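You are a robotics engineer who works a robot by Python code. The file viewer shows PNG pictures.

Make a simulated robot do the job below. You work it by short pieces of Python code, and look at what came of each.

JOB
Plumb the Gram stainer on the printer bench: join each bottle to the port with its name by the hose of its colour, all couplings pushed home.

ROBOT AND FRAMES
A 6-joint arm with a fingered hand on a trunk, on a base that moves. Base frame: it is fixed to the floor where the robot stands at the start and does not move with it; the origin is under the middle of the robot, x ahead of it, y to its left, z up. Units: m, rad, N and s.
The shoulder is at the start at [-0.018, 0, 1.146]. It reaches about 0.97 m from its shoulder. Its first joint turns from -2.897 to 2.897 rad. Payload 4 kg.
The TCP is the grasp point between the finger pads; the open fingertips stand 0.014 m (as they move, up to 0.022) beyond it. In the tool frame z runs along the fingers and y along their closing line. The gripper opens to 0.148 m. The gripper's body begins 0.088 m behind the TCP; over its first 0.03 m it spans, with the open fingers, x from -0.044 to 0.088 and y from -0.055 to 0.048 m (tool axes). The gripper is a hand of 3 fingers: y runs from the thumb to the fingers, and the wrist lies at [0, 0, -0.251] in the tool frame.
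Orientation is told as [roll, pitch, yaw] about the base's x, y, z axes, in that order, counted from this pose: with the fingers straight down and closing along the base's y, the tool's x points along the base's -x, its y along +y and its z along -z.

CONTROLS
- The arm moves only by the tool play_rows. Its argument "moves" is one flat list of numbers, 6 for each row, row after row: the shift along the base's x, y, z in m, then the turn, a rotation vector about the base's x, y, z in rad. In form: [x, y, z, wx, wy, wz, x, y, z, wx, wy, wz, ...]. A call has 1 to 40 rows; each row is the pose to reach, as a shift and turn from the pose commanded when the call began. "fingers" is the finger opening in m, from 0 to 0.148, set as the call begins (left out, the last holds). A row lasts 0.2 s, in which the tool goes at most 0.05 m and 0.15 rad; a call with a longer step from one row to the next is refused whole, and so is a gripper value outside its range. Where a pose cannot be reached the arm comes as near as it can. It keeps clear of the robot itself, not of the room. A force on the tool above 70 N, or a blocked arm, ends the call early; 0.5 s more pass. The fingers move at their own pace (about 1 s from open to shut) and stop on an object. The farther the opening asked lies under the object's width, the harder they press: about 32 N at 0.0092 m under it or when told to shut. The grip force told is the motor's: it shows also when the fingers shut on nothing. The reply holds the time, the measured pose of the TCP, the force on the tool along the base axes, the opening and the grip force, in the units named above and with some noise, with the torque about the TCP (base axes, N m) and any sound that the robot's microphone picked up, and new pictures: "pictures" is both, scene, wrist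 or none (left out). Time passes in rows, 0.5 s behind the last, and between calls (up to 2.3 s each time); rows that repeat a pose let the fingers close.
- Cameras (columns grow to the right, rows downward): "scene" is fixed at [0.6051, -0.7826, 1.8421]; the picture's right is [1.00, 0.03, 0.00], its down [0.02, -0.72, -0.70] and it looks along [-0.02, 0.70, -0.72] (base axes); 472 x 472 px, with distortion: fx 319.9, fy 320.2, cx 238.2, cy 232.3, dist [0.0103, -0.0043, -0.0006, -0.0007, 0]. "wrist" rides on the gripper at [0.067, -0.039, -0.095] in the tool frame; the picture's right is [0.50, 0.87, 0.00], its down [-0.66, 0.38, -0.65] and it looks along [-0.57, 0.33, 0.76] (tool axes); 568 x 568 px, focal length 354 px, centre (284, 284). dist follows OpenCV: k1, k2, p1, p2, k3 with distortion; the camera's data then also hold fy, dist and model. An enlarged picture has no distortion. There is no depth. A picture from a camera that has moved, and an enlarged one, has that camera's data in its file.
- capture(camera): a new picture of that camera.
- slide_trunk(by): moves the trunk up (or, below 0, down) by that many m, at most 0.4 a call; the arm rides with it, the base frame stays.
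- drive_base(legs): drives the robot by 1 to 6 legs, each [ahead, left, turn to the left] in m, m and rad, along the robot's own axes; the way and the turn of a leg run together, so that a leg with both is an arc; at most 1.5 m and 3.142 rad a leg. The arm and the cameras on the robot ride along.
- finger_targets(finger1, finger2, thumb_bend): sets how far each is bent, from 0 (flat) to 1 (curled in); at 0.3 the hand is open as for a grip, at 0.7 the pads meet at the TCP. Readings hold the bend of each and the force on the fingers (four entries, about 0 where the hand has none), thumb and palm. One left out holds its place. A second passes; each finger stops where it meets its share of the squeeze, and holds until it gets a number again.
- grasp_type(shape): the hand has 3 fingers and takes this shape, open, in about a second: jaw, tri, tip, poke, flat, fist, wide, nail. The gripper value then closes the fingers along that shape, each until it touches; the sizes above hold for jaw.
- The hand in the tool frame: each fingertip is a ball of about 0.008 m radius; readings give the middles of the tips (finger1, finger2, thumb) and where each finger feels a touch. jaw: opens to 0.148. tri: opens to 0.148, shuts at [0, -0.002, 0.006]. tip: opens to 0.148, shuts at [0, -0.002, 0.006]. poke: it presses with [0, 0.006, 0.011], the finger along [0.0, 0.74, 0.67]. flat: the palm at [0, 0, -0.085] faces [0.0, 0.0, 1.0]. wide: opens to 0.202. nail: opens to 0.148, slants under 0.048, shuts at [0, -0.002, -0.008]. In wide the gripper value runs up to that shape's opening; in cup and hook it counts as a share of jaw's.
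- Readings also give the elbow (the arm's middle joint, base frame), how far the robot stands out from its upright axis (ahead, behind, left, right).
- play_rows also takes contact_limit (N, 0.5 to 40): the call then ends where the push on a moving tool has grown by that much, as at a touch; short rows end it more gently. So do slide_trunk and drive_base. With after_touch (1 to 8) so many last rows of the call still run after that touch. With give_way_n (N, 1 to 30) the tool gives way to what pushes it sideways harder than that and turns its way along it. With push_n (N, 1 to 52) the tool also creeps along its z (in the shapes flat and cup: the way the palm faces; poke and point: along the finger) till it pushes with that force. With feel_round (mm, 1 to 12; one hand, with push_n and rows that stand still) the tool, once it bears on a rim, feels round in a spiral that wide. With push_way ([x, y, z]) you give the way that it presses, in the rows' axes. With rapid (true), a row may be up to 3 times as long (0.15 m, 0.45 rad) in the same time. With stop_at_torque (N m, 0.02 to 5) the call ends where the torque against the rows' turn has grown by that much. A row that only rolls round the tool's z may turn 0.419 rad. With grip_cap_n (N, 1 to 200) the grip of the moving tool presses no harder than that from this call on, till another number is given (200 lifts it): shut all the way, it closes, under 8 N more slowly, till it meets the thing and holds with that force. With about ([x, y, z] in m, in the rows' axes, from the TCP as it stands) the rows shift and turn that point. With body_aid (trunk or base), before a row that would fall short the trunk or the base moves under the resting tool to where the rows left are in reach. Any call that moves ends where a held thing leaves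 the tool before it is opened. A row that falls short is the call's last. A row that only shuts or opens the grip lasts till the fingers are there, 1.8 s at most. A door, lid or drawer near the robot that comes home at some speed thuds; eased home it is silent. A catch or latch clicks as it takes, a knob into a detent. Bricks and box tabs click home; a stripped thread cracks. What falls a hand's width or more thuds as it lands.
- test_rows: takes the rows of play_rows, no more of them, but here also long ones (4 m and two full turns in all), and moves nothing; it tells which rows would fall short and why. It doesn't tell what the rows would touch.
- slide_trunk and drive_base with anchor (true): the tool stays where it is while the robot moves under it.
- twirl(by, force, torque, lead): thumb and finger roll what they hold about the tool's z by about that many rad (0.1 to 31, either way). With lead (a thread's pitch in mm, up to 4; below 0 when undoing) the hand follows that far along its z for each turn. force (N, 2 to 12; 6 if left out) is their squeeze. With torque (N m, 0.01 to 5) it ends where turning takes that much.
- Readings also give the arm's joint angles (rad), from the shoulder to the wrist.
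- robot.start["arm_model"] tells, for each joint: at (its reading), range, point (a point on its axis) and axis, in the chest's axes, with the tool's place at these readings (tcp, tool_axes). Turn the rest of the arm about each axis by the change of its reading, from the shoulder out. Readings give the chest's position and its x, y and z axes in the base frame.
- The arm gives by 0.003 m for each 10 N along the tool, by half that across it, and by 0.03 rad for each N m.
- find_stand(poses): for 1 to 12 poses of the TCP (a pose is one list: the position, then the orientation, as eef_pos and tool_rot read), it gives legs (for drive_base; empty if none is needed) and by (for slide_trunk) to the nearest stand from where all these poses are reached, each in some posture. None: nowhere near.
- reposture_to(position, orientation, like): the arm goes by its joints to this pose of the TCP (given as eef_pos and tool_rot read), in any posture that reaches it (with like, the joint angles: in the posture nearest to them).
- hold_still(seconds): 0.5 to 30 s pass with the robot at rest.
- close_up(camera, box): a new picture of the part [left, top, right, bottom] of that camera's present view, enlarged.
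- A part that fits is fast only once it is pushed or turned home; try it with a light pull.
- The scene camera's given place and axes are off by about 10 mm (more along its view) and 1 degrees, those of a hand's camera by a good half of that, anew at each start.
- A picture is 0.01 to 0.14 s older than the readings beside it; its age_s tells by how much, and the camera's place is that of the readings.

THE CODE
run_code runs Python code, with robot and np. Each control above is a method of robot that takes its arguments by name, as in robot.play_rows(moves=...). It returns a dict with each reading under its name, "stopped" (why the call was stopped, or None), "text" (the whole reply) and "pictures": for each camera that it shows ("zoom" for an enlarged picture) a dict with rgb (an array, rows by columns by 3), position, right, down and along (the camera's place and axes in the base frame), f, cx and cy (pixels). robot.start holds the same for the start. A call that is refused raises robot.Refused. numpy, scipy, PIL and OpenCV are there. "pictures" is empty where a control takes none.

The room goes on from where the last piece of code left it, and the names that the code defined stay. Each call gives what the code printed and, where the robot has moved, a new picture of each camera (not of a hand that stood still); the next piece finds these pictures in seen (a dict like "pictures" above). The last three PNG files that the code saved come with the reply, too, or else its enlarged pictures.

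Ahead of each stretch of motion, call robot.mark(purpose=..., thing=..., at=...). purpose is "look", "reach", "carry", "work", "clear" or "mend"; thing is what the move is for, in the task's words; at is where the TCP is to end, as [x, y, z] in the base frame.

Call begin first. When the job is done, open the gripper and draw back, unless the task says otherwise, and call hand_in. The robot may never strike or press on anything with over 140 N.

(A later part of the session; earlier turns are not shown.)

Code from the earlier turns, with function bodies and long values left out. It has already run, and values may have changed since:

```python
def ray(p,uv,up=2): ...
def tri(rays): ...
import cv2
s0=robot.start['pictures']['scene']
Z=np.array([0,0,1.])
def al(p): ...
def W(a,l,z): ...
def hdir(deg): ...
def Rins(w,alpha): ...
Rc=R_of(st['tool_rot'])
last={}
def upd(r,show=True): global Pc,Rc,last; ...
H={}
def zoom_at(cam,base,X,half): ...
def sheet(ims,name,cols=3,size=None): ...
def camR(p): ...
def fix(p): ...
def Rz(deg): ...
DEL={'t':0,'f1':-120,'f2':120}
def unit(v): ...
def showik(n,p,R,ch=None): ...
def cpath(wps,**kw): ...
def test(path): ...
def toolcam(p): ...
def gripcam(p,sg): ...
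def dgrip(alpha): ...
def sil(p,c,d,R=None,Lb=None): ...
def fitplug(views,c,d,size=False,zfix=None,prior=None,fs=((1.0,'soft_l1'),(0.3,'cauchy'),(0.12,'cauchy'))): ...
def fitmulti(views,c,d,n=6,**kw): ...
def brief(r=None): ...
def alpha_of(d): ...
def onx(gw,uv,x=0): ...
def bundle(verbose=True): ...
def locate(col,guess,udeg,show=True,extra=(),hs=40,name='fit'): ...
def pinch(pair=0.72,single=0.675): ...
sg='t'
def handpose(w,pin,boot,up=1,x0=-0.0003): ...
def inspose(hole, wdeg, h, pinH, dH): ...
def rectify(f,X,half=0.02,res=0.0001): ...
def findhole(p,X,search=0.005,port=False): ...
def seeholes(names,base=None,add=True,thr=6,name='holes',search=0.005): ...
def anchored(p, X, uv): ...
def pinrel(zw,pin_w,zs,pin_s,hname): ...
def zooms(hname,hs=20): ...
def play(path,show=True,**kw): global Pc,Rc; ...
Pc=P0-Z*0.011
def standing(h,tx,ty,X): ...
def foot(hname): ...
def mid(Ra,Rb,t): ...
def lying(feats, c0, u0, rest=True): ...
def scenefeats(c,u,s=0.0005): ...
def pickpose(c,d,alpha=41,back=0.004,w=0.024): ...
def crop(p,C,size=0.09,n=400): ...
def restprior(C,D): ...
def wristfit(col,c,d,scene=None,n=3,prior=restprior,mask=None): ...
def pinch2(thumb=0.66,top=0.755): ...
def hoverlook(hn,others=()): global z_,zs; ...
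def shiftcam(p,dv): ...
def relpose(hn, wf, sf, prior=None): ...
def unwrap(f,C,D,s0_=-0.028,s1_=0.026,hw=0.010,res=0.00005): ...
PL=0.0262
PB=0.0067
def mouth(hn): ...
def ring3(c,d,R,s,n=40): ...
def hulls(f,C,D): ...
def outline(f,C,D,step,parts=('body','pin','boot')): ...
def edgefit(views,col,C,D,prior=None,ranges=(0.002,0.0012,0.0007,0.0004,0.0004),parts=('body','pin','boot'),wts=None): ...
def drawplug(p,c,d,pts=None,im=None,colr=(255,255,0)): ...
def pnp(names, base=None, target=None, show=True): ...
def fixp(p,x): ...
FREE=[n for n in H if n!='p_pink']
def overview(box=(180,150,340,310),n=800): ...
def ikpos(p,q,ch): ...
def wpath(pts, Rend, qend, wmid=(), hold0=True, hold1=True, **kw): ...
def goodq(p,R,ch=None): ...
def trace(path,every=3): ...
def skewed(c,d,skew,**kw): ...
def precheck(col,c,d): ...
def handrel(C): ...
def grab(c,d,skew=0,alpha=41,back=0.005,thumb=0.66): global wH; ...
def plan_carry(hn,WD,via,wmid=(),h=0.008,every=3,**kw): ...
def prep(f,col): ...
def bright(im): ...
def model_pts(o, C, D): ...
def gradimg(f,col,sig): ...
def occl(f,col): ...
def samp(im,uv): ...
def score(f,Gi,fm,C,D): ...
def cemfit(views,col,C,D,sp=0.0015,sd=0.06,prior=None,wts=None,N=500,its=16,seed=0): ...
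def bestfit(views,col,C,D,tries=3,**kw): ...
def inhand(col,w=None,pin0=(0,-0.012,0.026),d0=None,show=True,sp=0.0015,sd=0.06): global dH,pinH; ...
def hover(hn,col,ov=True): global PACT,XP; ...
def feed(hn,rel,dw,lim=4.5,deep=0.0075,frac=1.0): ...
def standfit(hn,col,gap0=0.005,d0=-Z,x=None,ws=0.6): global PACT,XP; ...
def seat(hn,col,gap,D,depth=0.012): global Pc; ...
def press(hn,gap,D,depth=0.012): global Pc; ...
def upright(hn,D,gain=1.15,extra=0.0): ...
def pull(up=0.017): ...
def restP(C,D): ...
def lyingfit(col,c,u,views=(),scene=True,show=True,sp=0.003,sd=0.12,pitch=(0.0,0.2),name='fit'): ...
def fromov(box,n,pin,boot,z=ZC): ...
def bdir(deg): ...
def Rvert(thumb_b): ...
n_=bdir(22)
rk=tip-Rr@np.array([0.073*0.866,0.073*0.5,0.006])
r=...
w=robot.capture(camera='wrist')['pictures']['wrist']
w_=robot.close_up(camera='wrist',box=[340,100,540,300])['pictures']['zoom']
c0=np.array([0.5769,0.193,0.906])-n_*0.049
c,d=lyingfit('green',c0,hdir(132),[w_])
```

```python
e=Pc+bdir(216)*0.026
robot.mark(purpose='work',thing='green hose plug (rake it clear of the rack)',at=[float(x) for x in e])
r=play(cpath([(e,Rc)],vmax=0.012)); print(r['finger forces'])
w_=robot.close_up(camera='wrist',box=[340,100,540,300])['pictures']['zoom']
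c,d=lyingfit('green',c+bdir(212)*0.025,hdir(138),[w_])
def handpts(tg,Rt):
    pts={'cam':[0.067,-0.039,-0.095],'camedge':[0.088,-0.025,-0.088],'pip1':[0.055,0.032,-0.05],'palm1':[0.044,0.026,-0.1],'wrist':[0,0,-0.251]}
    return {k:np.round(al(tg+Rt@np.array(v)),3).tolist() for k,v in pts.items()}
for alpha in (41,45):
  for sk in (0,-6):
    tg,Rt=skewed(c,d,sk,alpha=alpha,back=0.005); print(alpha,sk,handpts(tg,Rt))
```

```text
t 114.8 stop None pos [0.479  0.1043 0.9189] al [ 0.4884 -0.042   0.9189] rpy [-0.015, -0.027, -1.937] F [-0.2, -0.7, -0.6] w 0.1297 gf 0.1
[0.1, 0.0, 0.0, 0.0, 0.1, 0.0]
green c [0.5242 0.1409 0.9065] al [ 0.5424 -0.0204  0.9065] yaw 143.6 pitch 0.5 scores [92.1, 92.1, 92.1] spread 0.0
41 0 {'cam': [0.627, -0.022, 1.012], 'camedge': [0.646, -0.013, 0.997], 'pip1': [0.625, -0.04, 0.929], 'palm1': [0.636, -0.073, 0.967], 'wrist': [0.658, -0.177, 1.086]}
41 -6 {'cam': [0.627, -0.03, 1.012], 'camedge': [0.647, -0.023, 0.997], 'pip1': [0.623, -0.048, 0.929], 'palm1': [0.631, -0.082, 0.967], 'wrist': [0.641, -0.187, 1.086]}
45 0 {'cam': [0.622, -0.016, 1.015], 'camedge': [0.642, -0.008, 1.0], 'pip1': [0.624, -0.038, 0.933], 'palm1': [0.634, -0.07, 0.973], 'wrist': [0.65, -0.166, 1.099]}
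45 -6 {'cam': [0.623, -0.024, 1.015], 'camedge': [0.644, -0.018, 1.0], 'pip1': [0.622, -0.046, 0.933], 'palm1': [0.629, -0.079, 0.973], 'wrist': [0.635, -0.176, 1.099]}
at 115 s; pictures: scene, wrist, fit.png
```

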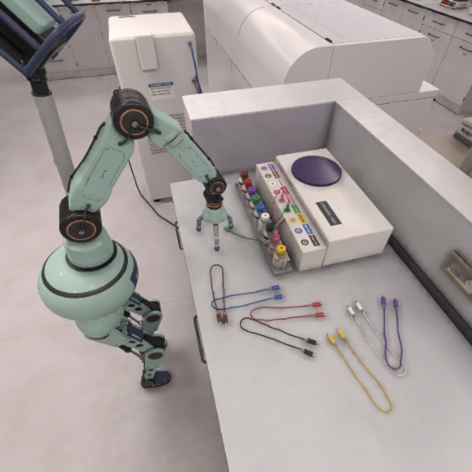

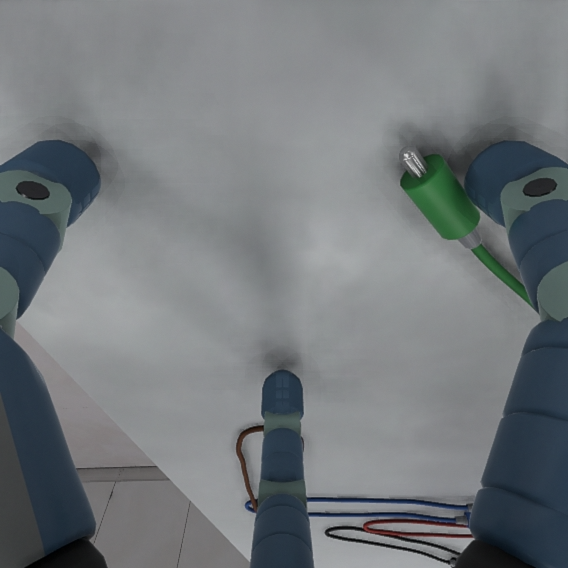

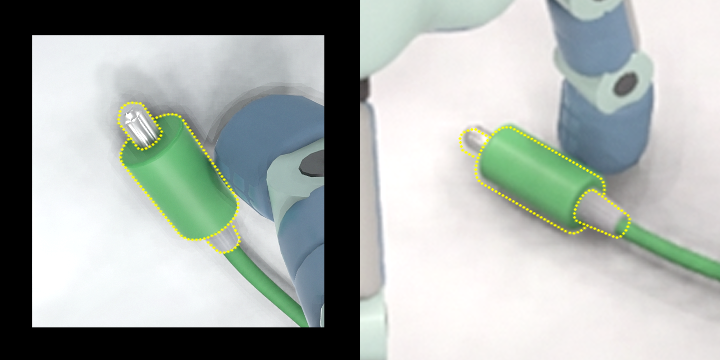

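```python
tg,Rt=skewed(c,d,-6,alpha=44,back=0.005)
robot.mark(purpose='reach',thing='green hose plug',at=[float(x) for x in tg])
hv=tg+Z*0.017
path=cpath([(Pc+Z*0.05+n_*0.004,Rc),(0.5*(Pc+hv)+Z*0.05,mid(Rc,Rt,0.6)),(hv+Z*0.02,Rt),(hv,Rt)],vmax=0.03)
trace(path,2); test(path)
k=next(i for i,(p,R) in enumerate(path) if p[2]>Pc[2]+0.022)+1; print(k)
r=play(path[:k],show=False); r=play(path[k:],fingers=0.024)
c2,d2=precheck('green',c,d)
```

```text
0 [ 0.49  -0.043  0.933] wr [ 0.5  -0.04  1.18] [-0.09  0.41  2.04 -0.03  0.62  0.77] 
2 [ 0.503 -0.038  0.972] wr [ 0.54 -0.08  1.22] [-0.01  0.42  1.89  0.19  0.89  0.63] 
4 [ 0.517 -0.034  0.974] wr [ 0.58 -0.12  1.2 ] [0.08 0.54 1.72 0.38 1.11 0.56] 
6 [ 0.536 -0.028  0.964] wr [ 0.62 -0.16  1.16] [0.14 0.7  1.55 0.53 1.32 0.55] 
8 [ 0.546 -0.025  0.937] wr [ 0.64 -0.18  1.11] [0.17 0.82 1.47 0.6  1.38 0.55] 
9 rows: every row is in reach
2
t 118.1 stop None pos [0.528  0.1375 0.9353] al [ 0.545  -0.0248  0.9353] rpy [-0.793, -0.001, -2.311] F [-0.3, -0.8, -1.0] w 0.0268 gf 0.1
green c [0.5274 0.1431 0.9065] al [ 0.5461 -0.0193  0.9065] yaw 150.0 pitch -0.1 scores [76.7, 76.7, 76.7] spread 0.0
at 118 s; pictures: scene, wrist, fit.png
```

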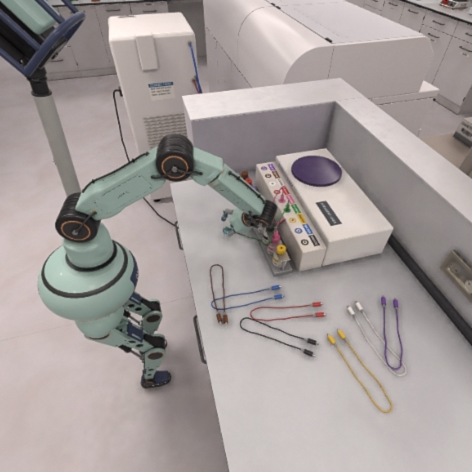

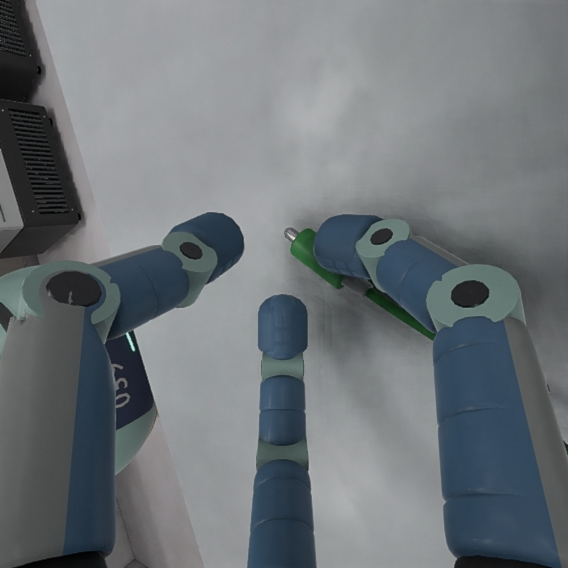

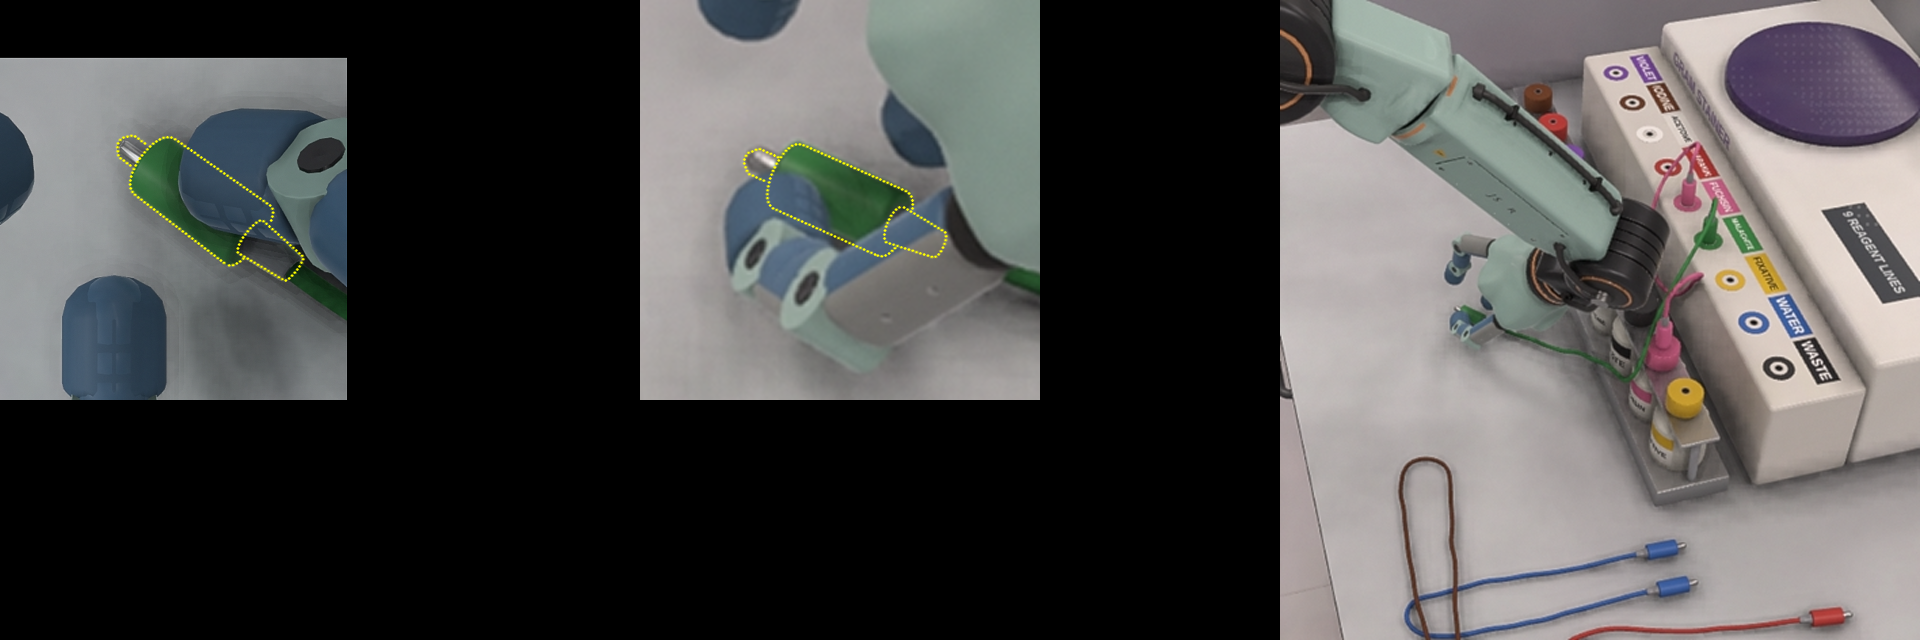

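```python
c,d=c2,d2
tg,Rt=skewed(c,d,-7.5,alpha=45,back=0.005); print(handpts(tg,Rt))
robot.mark(purpose='reach',thing='green hose plug',at=[float(x) for x in tg])
ok=grab(c,d,-7.5,45,back=0.005,thumb=0.665); print(ok)
```

```text
{'cam': [0.628, -0.017, 1.015], 'camedge': [0.648, -0.008, 1.0], 'pip1': [0.628, -0.038, 0.933], 'palm1': [0.637, -0.07, 0.972], 'wrist': [0.653, -0.168, 1.097]}
cmd-cam [0.7 0.2 1.7] cmd-eef [0.7 0.4 1.7]
down by [  4.1   3.  -17. ]
t 119.4 stop None pos [0.5314 0.141  0.921 ] al [ 0.5493 -0.0224  0.921 ] rpy [-0.79, -0.003, -2.233] F [0.5, -1.2, -0.4] w 0.0247 gf 0.1
 ff [0.0, 0.0, 0.0, 0.0, 0.0, 0.0]
step 1 [4.5, 4.3] [0.0123, -0.0111]
t 121.4 stop None pos [0.5315 0.141  0.9211] al [ 0.5494 -0.0225  0.9211] rpy [-0.79, -0.003, -2.233] F [0.4, 0.6, 0.3] w 0.0088 gf 4.6
 bend [0.66, 0.66, 0.66] ff [4.3, 4.4, 0.1, 0.1, 0.0, 0.0] tq [-0.01, -0.03, 0.0] 
 tips(grip) [[0.0119, 0.0052, 0.0093], [-0.0124, 0.0037, 0.0089], [0.0, -0.0146, 0.0062]]
 touch(grip) [[0.0067, 0.0061, 0.0105], [-0.0069, 0.0058, 0.0097], None]
  ['mean force: [-0.06, 0.11, -0.08]']
True
at 121 s; pictures: scene, wrist, fit.png
```

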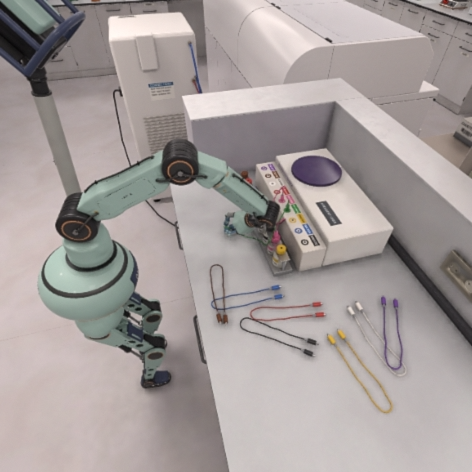

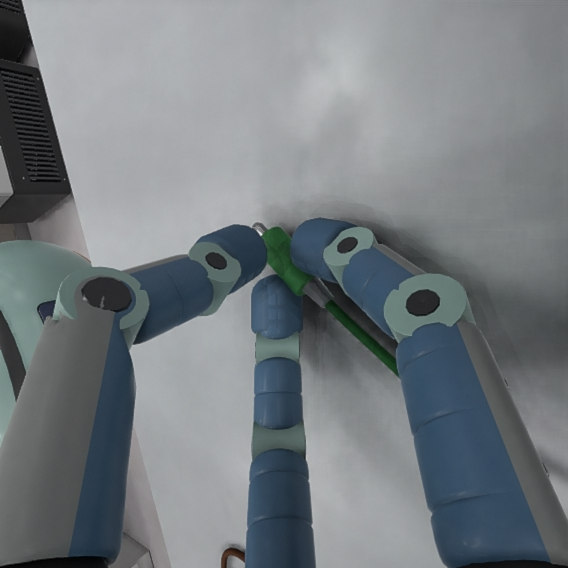

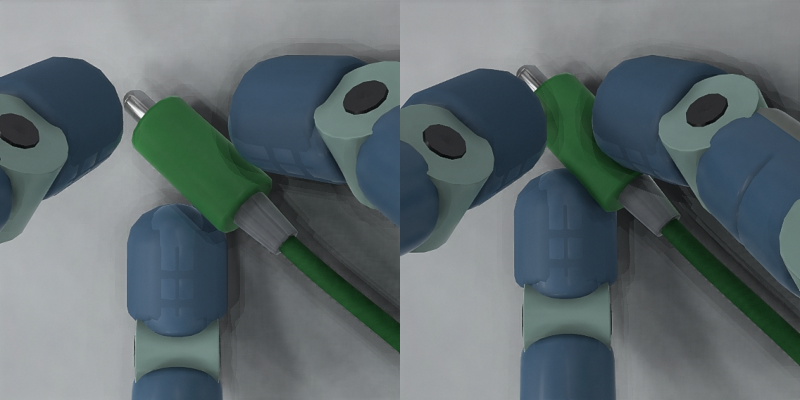

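```python
inhand('green',w=wH,pin0=(0,-0.009,0.024),d0=dgrip(45))
tg,Rt,path=plan_carry('b_green',-38,[W(0.60,-0.02,1.09)],every=2)
test(path)
```

```text
in hand: pin [-0.0017 -0.011   0.03  ] d [-0.0566 -0.7061  0.7059] alpha 45.0 scores [41.3, 41.3, 41.3] spread 0.0
goal [-0.47  0.5   1.75 -1.22  0.77  2.06]
0 [ 0.551 -0.023  0.925] wr [ 0.65 -0.17  1.1 ] [0.14 0.87 1.4  0.56 1.41 0.52] 
2 [ 0.556 -0.023  0.977] wr [ 0.65 -0.14  1.18] [0.1  0.72 1.45 0.47 1.37 0.6 ] 
4 [ 0.569 -0.022  1.02 ] wr [ 0.64 -0.09  1.25] [0.01 0.58 1.46 0.27 1.3  0.77] 
6 [ 0.583 -0.02   1.051] wr [ 0.62 -0.03  1.3 ] [-0.1   0.49  1.48  0.04  1.22  0.97] 
8 [ 0.597 -0.015  1.071] wr [0.6  0.03 1.32] [-0.22  0.43  1.53 -0.23  1.12  1.2 ] 
10 [ 0.613 -0.005  1.084] wr [0.56 0.08 1.31] [-0.33  0.39  1.61 -0.52  1.02  1.46] 
12 [0.638 0.016 1.088] wr [0.53 0.12 1.29] [-0.42  0.39  1.7  -0.86  0.9   1.75] 
14 [0.669 0.044 1.056] wr [0.52 0.14 1.23] [-0.47  0.47  1.76 -1.21  0.77  2.05] 
15 [0.67  0.045 1.042] wr [0.52 0.15 1.22] [-0.47  0.5   1.75 -1.22  0.77  2.06] 
16 rows: every row is in reach
at 121 s; pictures: scene, wrist, hand.png
```

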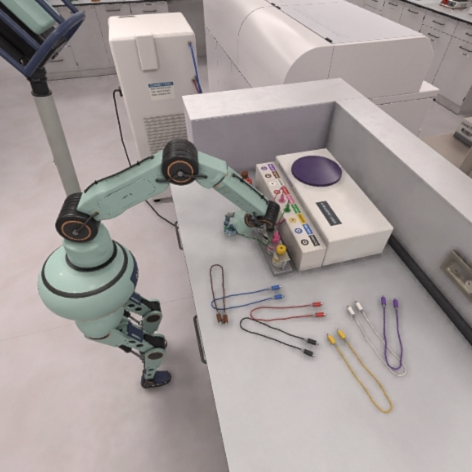

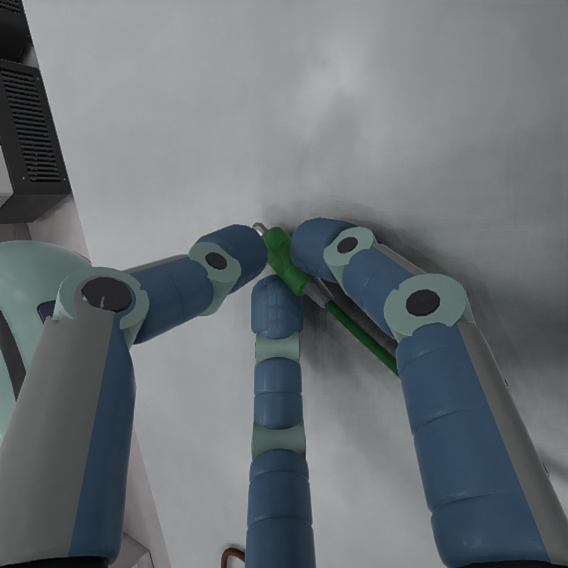

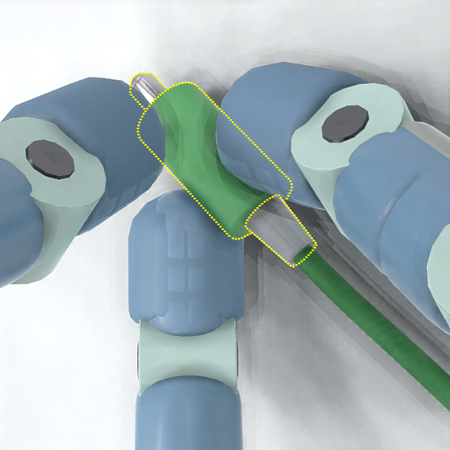

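```python
tg,Rt,path=plan_carry('b_green',-38,[W(0.60,-0.02,1.09)],every=0,vmax=0.03)
robot.mark(purpose='carry',thing='green hose plug to the green bottle',at=[float(x) for x in tg])
r=play(path); brief()
rel,dw=hover('b_green','green')
```

```text
goal [-0.47  0.5   1.75 -1.22  0.77  2.06]
t 125.4 stop None pos [0.6285 0.2412 1.0427] al [0.6717 0.0446 1.0427] rpy [0.787, 0.063, -1.937] F [-0.3, -0.7, 0.2] w 0.0088 gf 3.7
 bend [0.66, 0.66, 0.66] ff [4.1, 4.0, 0.0, 0.0, 0.0, 0.1] tq [0.0, 0.04, -0.01] 
 tips(grip) [[0.0119, 0.0052, 0.0093], [-0.0125, 0.0042, 0.0081], [0.0, -0.0146, 0.0062]]
 touch(grip) [[0.0063, 0.0049, 0.0101], [-0.006, 0.0052, 0.0107], None]
in hand: pin [-0.0009 -0.0128  0.029 ] d [-0.0202 -0.7697  0.6381] alpha 50.3 scores [43.4, 43.4, 43.4] spread 0.0
pnp [('p_white', 20, [-2.2, 0.4]), ('b_green', 13, [-1.0, 1.3]), ('p_red', 22, [-2.1, 0.9])] shift [-0.   0.1  1. ] res 1.2
pin-hole mm [-0.3  1.9 10.3] lean [ 4.  -4.1] actual-cmd [1.3 0.3 0.1]
at 125 s; pictures: scene, wrist, fit.png
```

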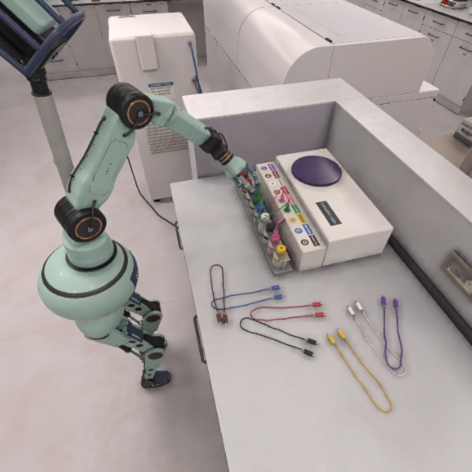

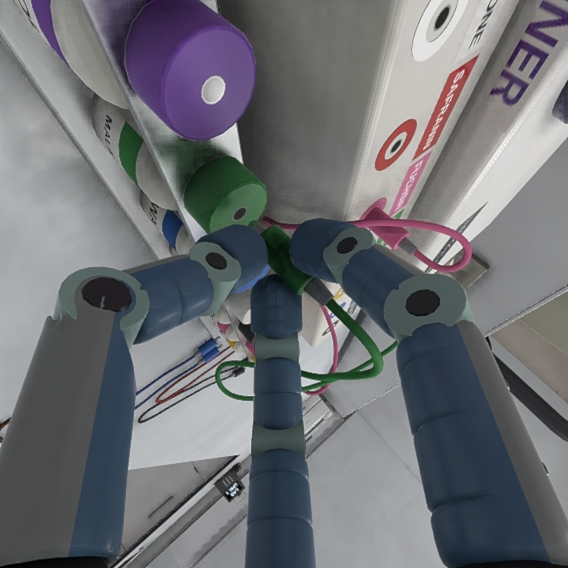

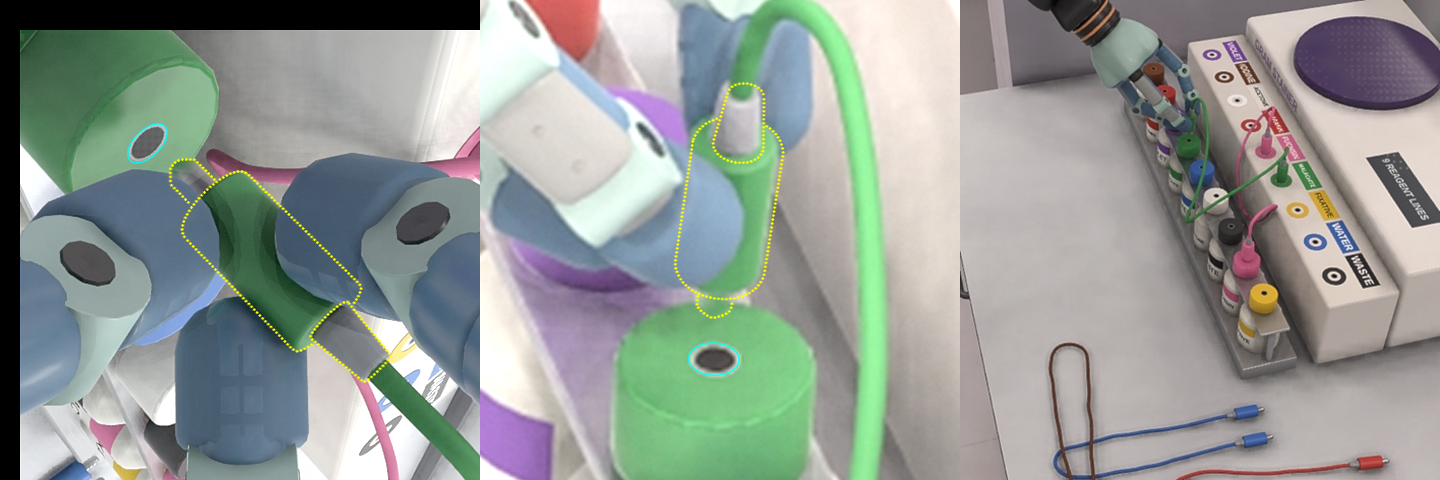

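```python
robot.mark(purpose='work',thing='green hose plug into the green bottle',at=[float(x) for x in Pc-rel-Z*0.002])
base=feed('b_green',rel,dw,frac=0.85,lim=3.5)
gap,D=standfit('b_green','green')
```

```text
fed: ball centre 1.3 mm below the mouth F [0.2, -0.3, 0.9] ff [3.7, 4.1, 0.0, 0.0, 0.0, 0.1] stop True None
pnp [('b_violet', 11, [-0.8, -0.5]), ('p_white', 19, [-2.8, -0.5]), ('p_red', 17, [-2.3, 0.0])] shift [0.2 1.  0.6] res 1.2
gap 6.2 mm lean deg (x,y) [-2.3  2. ] axis off [ 0.5 -0.5  0. ] scores [61.9, 61.9] actual-cmd [-0.1 -0.3 -0.3]
at 127 s; pictures: scene, wrist, fit.png
```

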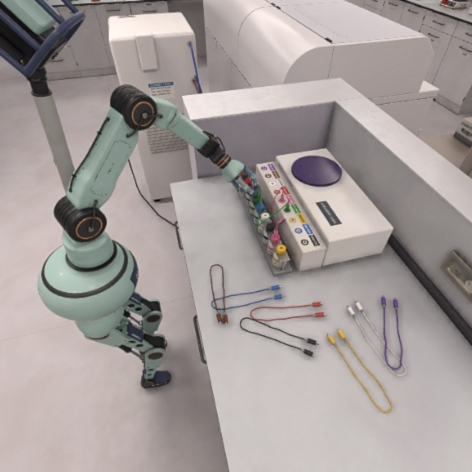

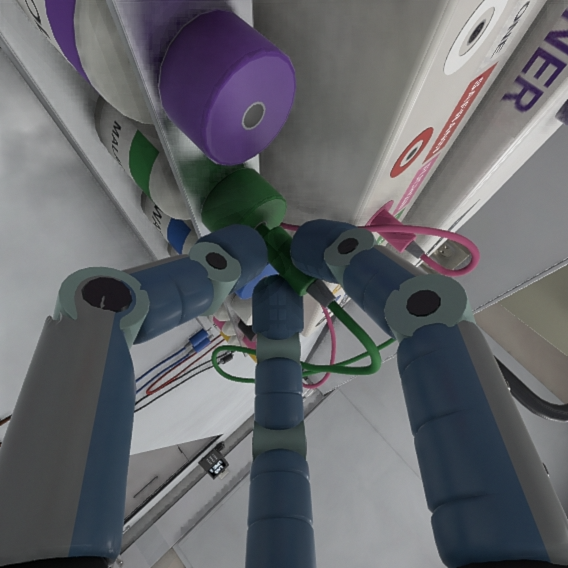

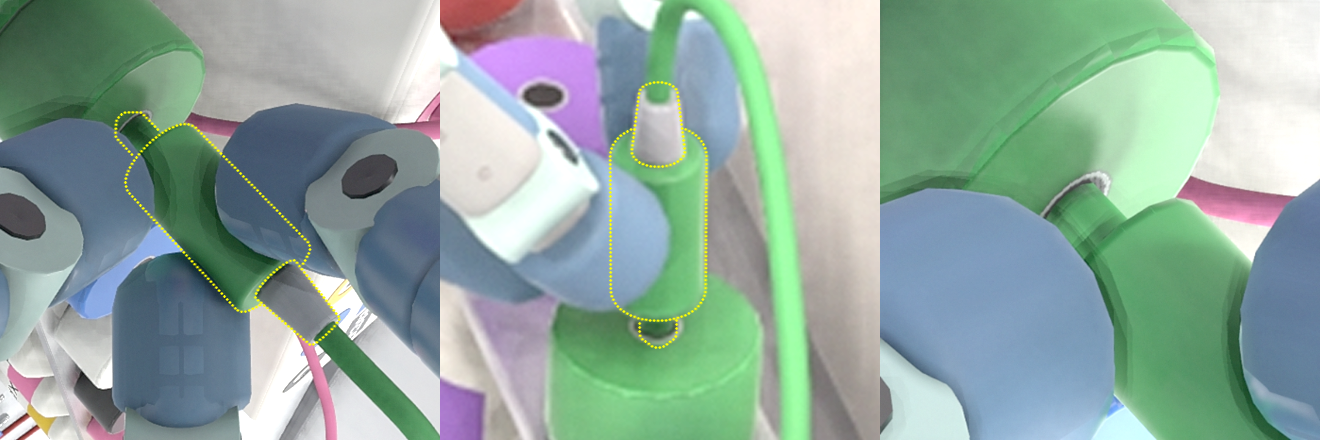

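```python
def shoulder(hn,col,gap,D,perp=0.0072,up=0.0072,close=0.755):
    global Pc,WDv
    X=H[hn]; G=Rc@Rz(-DEL[sg]); wd=unit(np.cross(Z,G[:,0])); wd=wd*np.sign(wd@-G[:,2]); WDv=wd; top=X-D*(gap+PL); Rn=Rins(wd,40)@Rz(DEL[sg])
    Pc=0.5*(PACT+np.array(last['eef_pos'])+XP[:3])+Z*0.0008
    tgt=top+wd*perp+Z*up
    r=play([(Pc*0.55+tgt*0.45,mid(Rc,Rn,0.45)),(tgt,Rn)],show=False,fingers=0.024)
    r=upd(robot.finger_targets(finger1=close,finger2=close),False); print('on the shoulder: F',r['force'],'ff',r['finger forces'][:2],[np.round(t,4).tolist() for t in r['fingertips'][:2]])
    return standfit(hn,col,gap,D)
def press2(hn,gap,D,depth=None):
    X=H[hn]; top=X-D*(gap+PL); depth=depth or gap+0.0115
    P0=Pc.copy(); back=np.r_[(X-top)[:2],0]; pth=[]
    for t in (0.12,0.26,0.42,0.58,0.73,0.87,1.0):
        dz=t*depth; F=np.interp(dz,[0.001,0.0068,0.0068+gap,depth],[0,9.5,9.5,17])
        pth.append((P0-Z*dz+back*min(1,t/0.35)+WDv*0.00007*F,Rc))
    r=play(pth+[pth[-1]],show=False); print('pressed: F',r['force'],'ff',r['finger forces'][:2],'heard',r.get('heard'),r['stopped'])
    ok='snap' in r['text']
    zc,za=mouth(hn); sheet([bright(zc['rgb']),bright(za['rgb'])],'home',2,380)
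    if ok and hn in FREE: FREE.remove(hn)
    return ok
P0=Pc.copy(); mv=np.r_[D[:2],0]*0.02
r=play([(P0+mv*0.6-Z*0.002,Rc),(P0+mv-Z*0.0038,Rc)],show=False); print(r['force'],r['finger forces'])
gap,D=standfit('b_green','green',gap,D)
```

```text
[-0.9, -0.4, 4.2] [4.8, 4.8, 0.0, 0.0, 0.1, 0.0]
pnp [('b_violet', 11, [-1.2, 0.6]), ('p_white', 19, [-3.4, 0.6]), ('p_red', 19, [-3.0, 1.2])] shift [0.4 0.1 0.7] res 0.9
gap 6.1 mm lean deg (x,y) [ 0.2 -1.9] axis off [ 0.5 -0.4 -0. ] scores [60.4, 60.3] actual-cmd [-0.7 -0.8  1.7]
at 128 s; pictures: scene, wrist, fit.png
```

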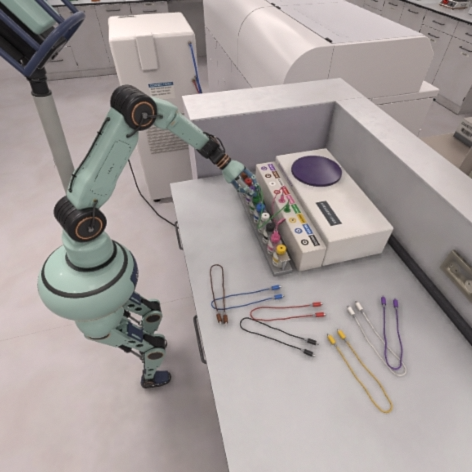

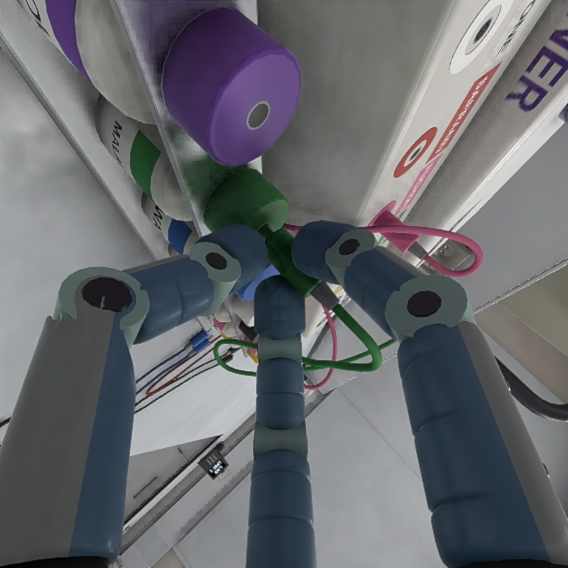

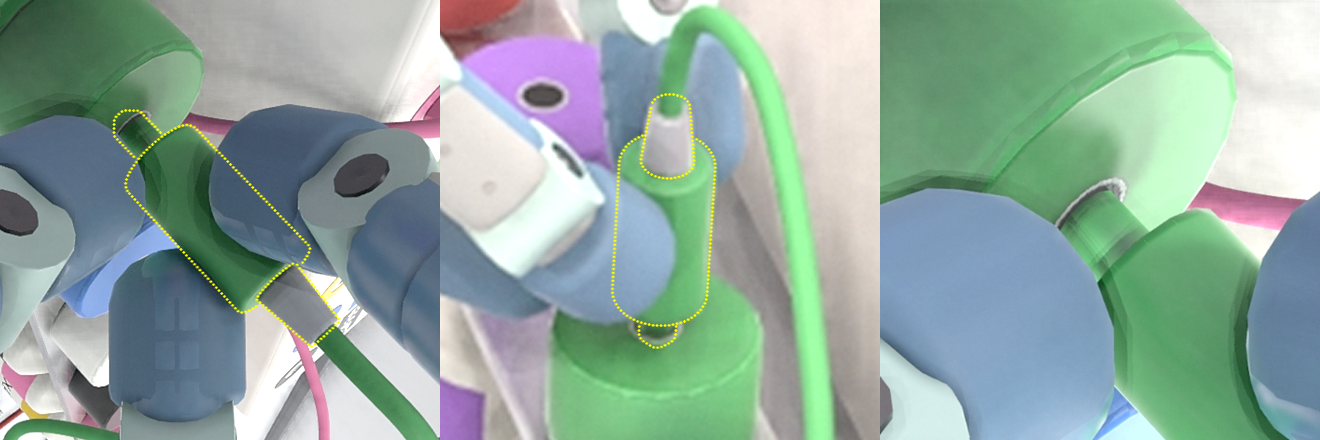

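```python
def loosen(hn,col,gap,D):
    r=upd(robot.finger_targets(finger1=0.645,finger2=0.645),False); print('loose: F',r['force'],'ff',r['finger forces'][:2])
    gap2,D2=standfit(hn,col,gap,D,x=None)
    good=abs(gap2-gap)<0.002 and gap2<0.0072 and np.linalg.norm(D2[:2])<0.17
    if not good: print('CHECK')
    return good,gap2,D2
good,gap,D=loosen('b_green','green',gap,D)
if good: gap,D=shoulder('b_green','green',gap,D)
```

```text
loose: F [0.1, 0.5, 0.3] ff [0.0, 0.0]
pnp [('b_violet', 12, [-1.4, 1.0]), ('b_blue', 12, [-2.0, 2.8])] shift [ 0.3 -0.1  0.9] res 1.1
gap 5.9 mm lean deg (x,y) [ 3.5 -5.1] axis off [ 0.6 -0.7 -0.1] scores [70.8, 70.8] actual-cmd [ 0.1 -1.2 -0.4]
on the shoulder: F [0.5, -0.4, 1.4] ff [8.3, 7.6] [[0.0087, 0.0014, 0.003], [-0.0086, 0.0019, 0.0027]]
pnp [('b_violet', 9, [-1.0, 1.5]), ('p_red', 17, [-3.3, 2.1]), ('b_blue', 9, [-1.8, 3.5])] shift [ 0.1 -0.5  1.5] res 1.9
gap 6.1 mm lean deg (x,y) [-2.5 -1.3] axis off [-0.6  0.1 -0. ] scores [41.6, 41.1] actual-cmd [-1.  -0.6 -0.9]
at 131 s; pictures: scene, wrist, fit.png
```

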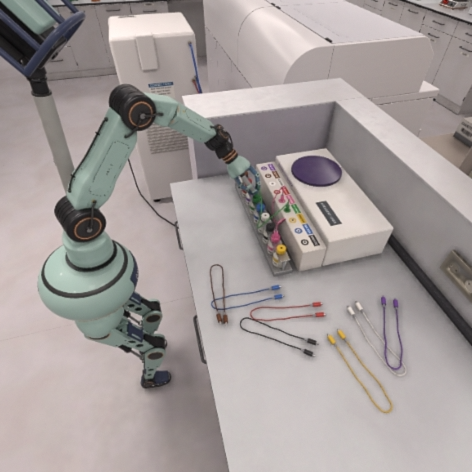

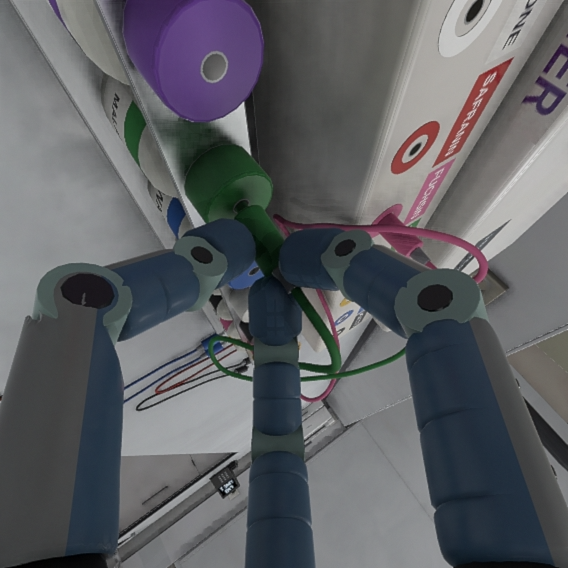

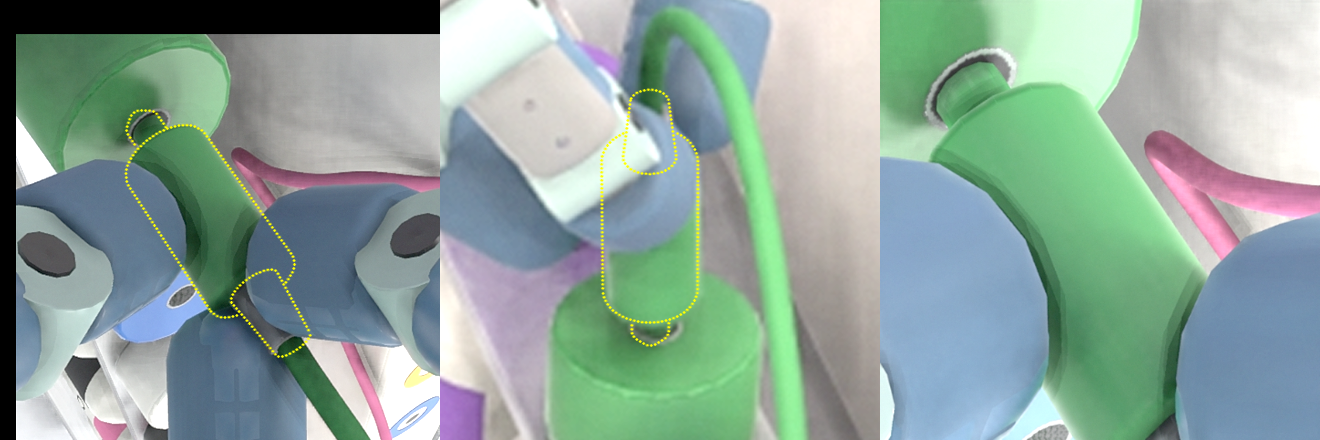

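```python
robot.mark(purpose='work',thing='green hose plug: press home in the green bottle',at=[float(x) for x in Pc-Z*0.017])
ok=press2('b_green',gap,D,depth=0.0165); print(ok); brief()
```

```text
OFF [-0.0021  0.0009  0.0054]
pressed: F [-0.2, 0.4, 16.9] ff [12.7, 12.2] heard snap None
True
 bend [0.69, 0.7, 0.63] ff [12.7, 12.2, 0.0, 0.0, 0.0, 0.1] tq [-0.02, -0.1, 0.0] 
 tips(grip) [[0.0097, 0.0058, 0.0032], [-0.0082, 0.0062, 0.0027], [0.0, -0.02, 0.0059]]
 touch(grip) [[0.0055, 0.0042, 0.0049], [-0.0041, 0.004, 0.0048], None]
  ['heard: snap']
at 133 s; pictures: scene, wrist, home.png
```

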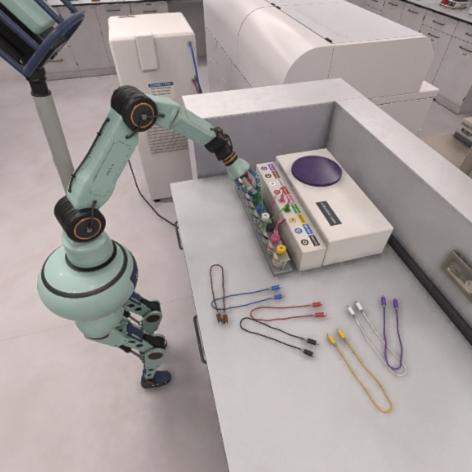

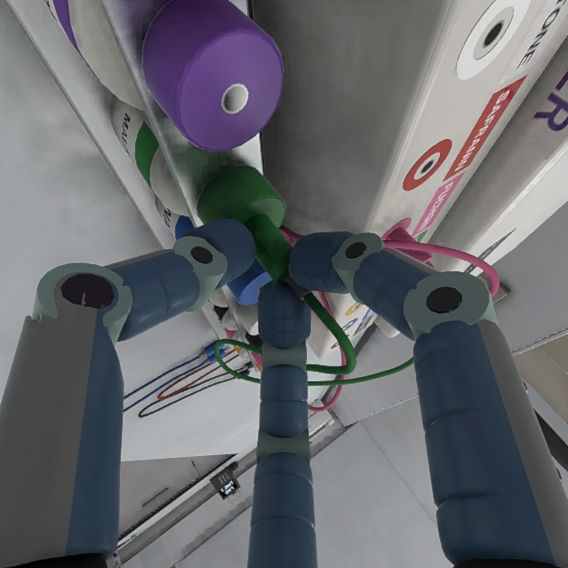

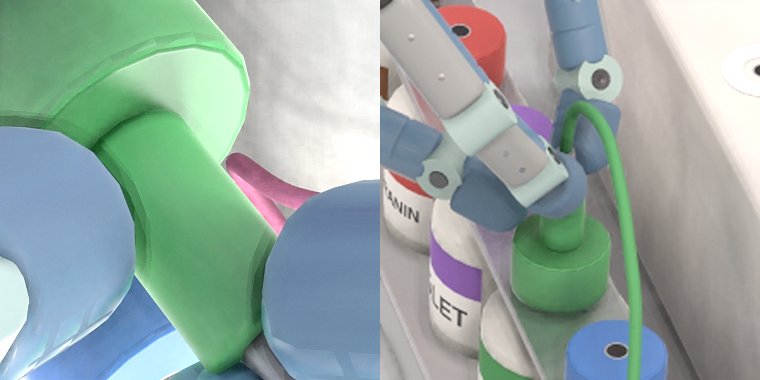

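```python
w=robot.capture(camera='wrist')['pictures']['wrist']
box=(215,170,315,270); ov=overview(box,800)
box2=(205,260,345,400); ov2=overview(box2,980)
sheet([ov],'a',1); sheet([ov2],'b',1)
print(FREE)
```

```text
['b_brown', 'p_violet', 'b_red', 'p_brown', 'b_violet', 'p_white', 'p_red', 'b_blue', 'b_white', 'b_black', 'p_yellow', 'p_blue', 'b_yellow', 'p_black']
at 133 s; pictures: a.png, b.png
```

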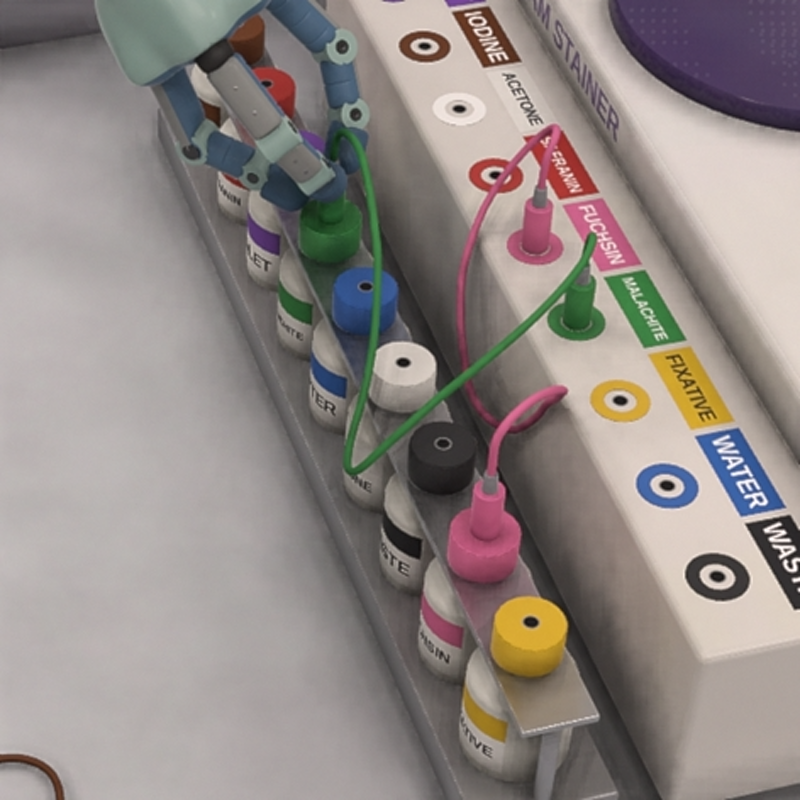

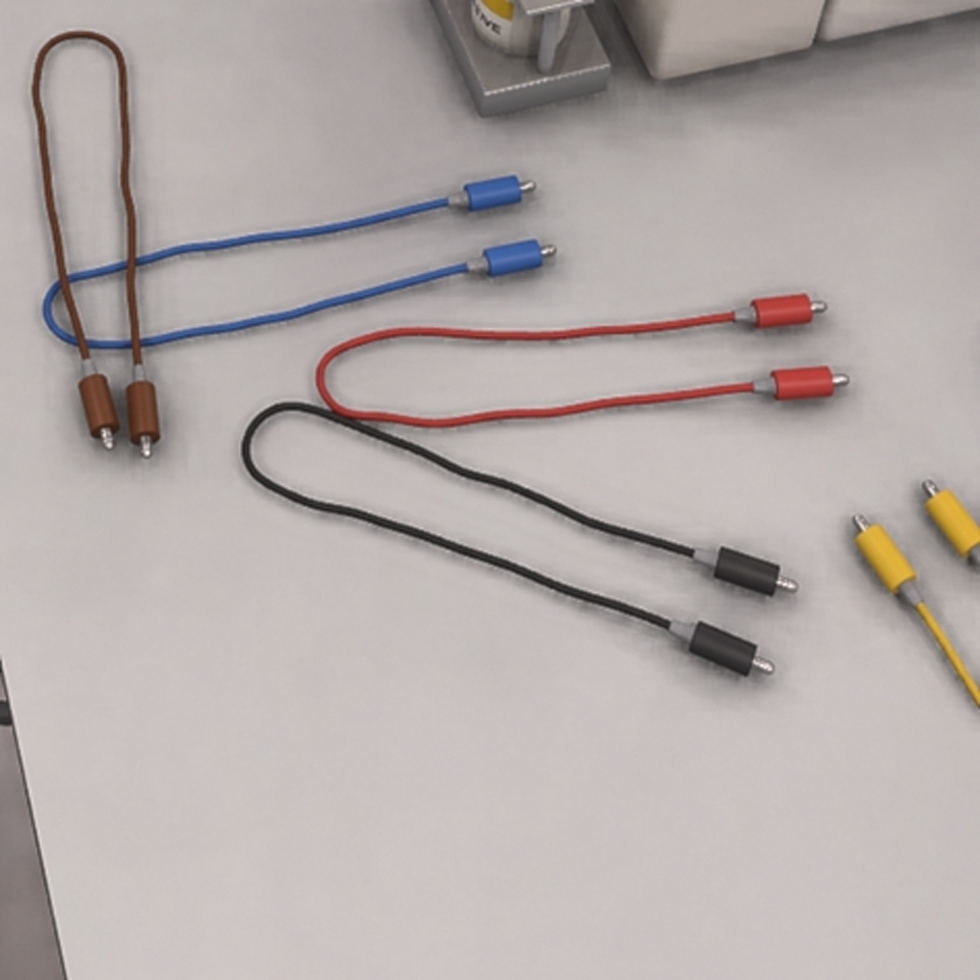

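```python
fs=fix(s0); fw=fix(w)
X,e=tri([ray(fs,(215+350/8,170+470/8),1),ray(fw,(205,348),1)]); print('green loop end',al(X),e)
res={}
ims=[]
for n,col,pin,boot in [('bl1','blue',(535,186),(448,202)),('bl2','blue',(555,250),(466,267)),('bk1','black',(797,587),(694,553)),('bk2','black',(773,668),(670,625)),('r1','red',(827,306),(735,316)),('r2','red',(848,379),(753,386)),('br1','brown',(109,447),(86,360)),('br2','brown',(147,457),(137,365))]:
    c0,u=fromov(box2,980,pin,boot); c,d=lyingfit(col,c0,u,show=False,pitch=(0,0.02)); res[n]=(c,d)
    ims.append(drawplug(crop(fix(zoom_at('scene',fs,c,30)),c,0.08,300),c,d))
    tg,Rt=skewed(c,d,0,alpha=41,back=0.005); showik(n,tg,Rt)
sheet(ims,'fit',4)
print(last['joint angles'],last['robot x, y, heading'])
```

```text
green loop end [ 0.6375 -0.1178  0.9792] [0.004441097856094604, 0.004441097856094601]
blue c [ 0.7069 -0.1343  0.9064] al [ 0.6356 -0.3373  0.9064] yaw 14.7 pitch 0.8 scores [49.3, 49.3, 49.3] spread 0.0
bl1 [([0.57, 0.67, 1.98, 2.26, 0.56, 0.47], True), ([0.57, 0.67, 1.98, -0.88, -0.56, -2.67], True)]
blue c [ 0.7149 -0.1715  0.9064] al [ 0.6322 -0.3753  0.9064] yaw 15.0 pitch 0.7 scores [50.4, 50.3, 50.3] spread 0.0
bl2 [([0.64, 0.7, 1.91, 2.11, 0.58, 0.57], True), ([0.64, 0.7, 1.91, -1.03, -0.58, -2.57], True)]
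black c [ 0.8079 -0.3266  0.9065] al [ 0.6752 -0.5509  0.9065] yaw -17.5 pitch 0.8 scores [53.9, 53.9, 53.9] spread 0.0
bk1 [([0.66, 0.88, 1.47, 2.59, 0.17, 0.56], True), ([0.66, 0.88, 1.47, -0.56, -0.17, -2.58], True)]
black c [ 0.7937 -0.3613  0.9063] al [ 0.6514 -0.5798  0.9063] yaw -22.9 pitch 0.5 scores [54.5, 54.5, 54.5] spread 0.1
bk2 [([0.69, 0.88, 1.48, 2.86, 0.16, 0.33], True), ([0.69, 0.88, 1.48, -0.28, -0.16, -2.81], True)]
red c [ 0.8404 -0.1964  0.9065] al [ 0.7448 -0.4361  0.9065] yaw 9.4 pitch 0.6 scores [57.1, 57.1, 57.1] spread 0.0
r1 [([0.58, 0.9, 1.42, 1.77, 0.38, 1.09], True), ([0.58, 0.9, 1.42, -1.37, -0.38, -2.05], True)]
red c [ 0.8447 -0.2343  0.9065] al [ 0.7377 -0.4737  0.9065] yaw 6.8 pitch 0.6 scores [54.2, 54.2, 54.2] spread 0.0
r2 [([0.63, 0.93, 1.36, 1.69, 0.38, 1.18], True), ([0.63, 0.93, 1.36, -1.45, -0.38, -1.96], True)]
brown c [ 0.521  -0.2573  0.9065] al [ 0.4216 -0.3998  0.9065] yaw -72.8 pitch -0.9 scores [52.3, 52.3, 52.3] spread 0.0
br1 [([0.33, 0.58, 2.23, -1.69, 0.77, -0.3], True), ([0.33, 0.58, 2.23, 1.45, -0.77, 2.84], True)]
brown c [ 0.5417 -0.2604  0.9065] al [ 0.4404 -0.4089  0.9065] yaw -81.0 pitch -0.6 scores [48.3, 48.3, 48.3] spread 0.0
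br2 [([0.31, 0.63, 2.07, -1.43, 0.82, -0.46], True), ([0.31, 0.63, 2.07, 1.71, -0.82, 2.69], True)]
[-0.438, 0.531, 0.0, 1.682, -1.073, 0.771, 1.874] [0.0957, -0.0537, 0.298]
at 133 s; pictures: fit.png
```

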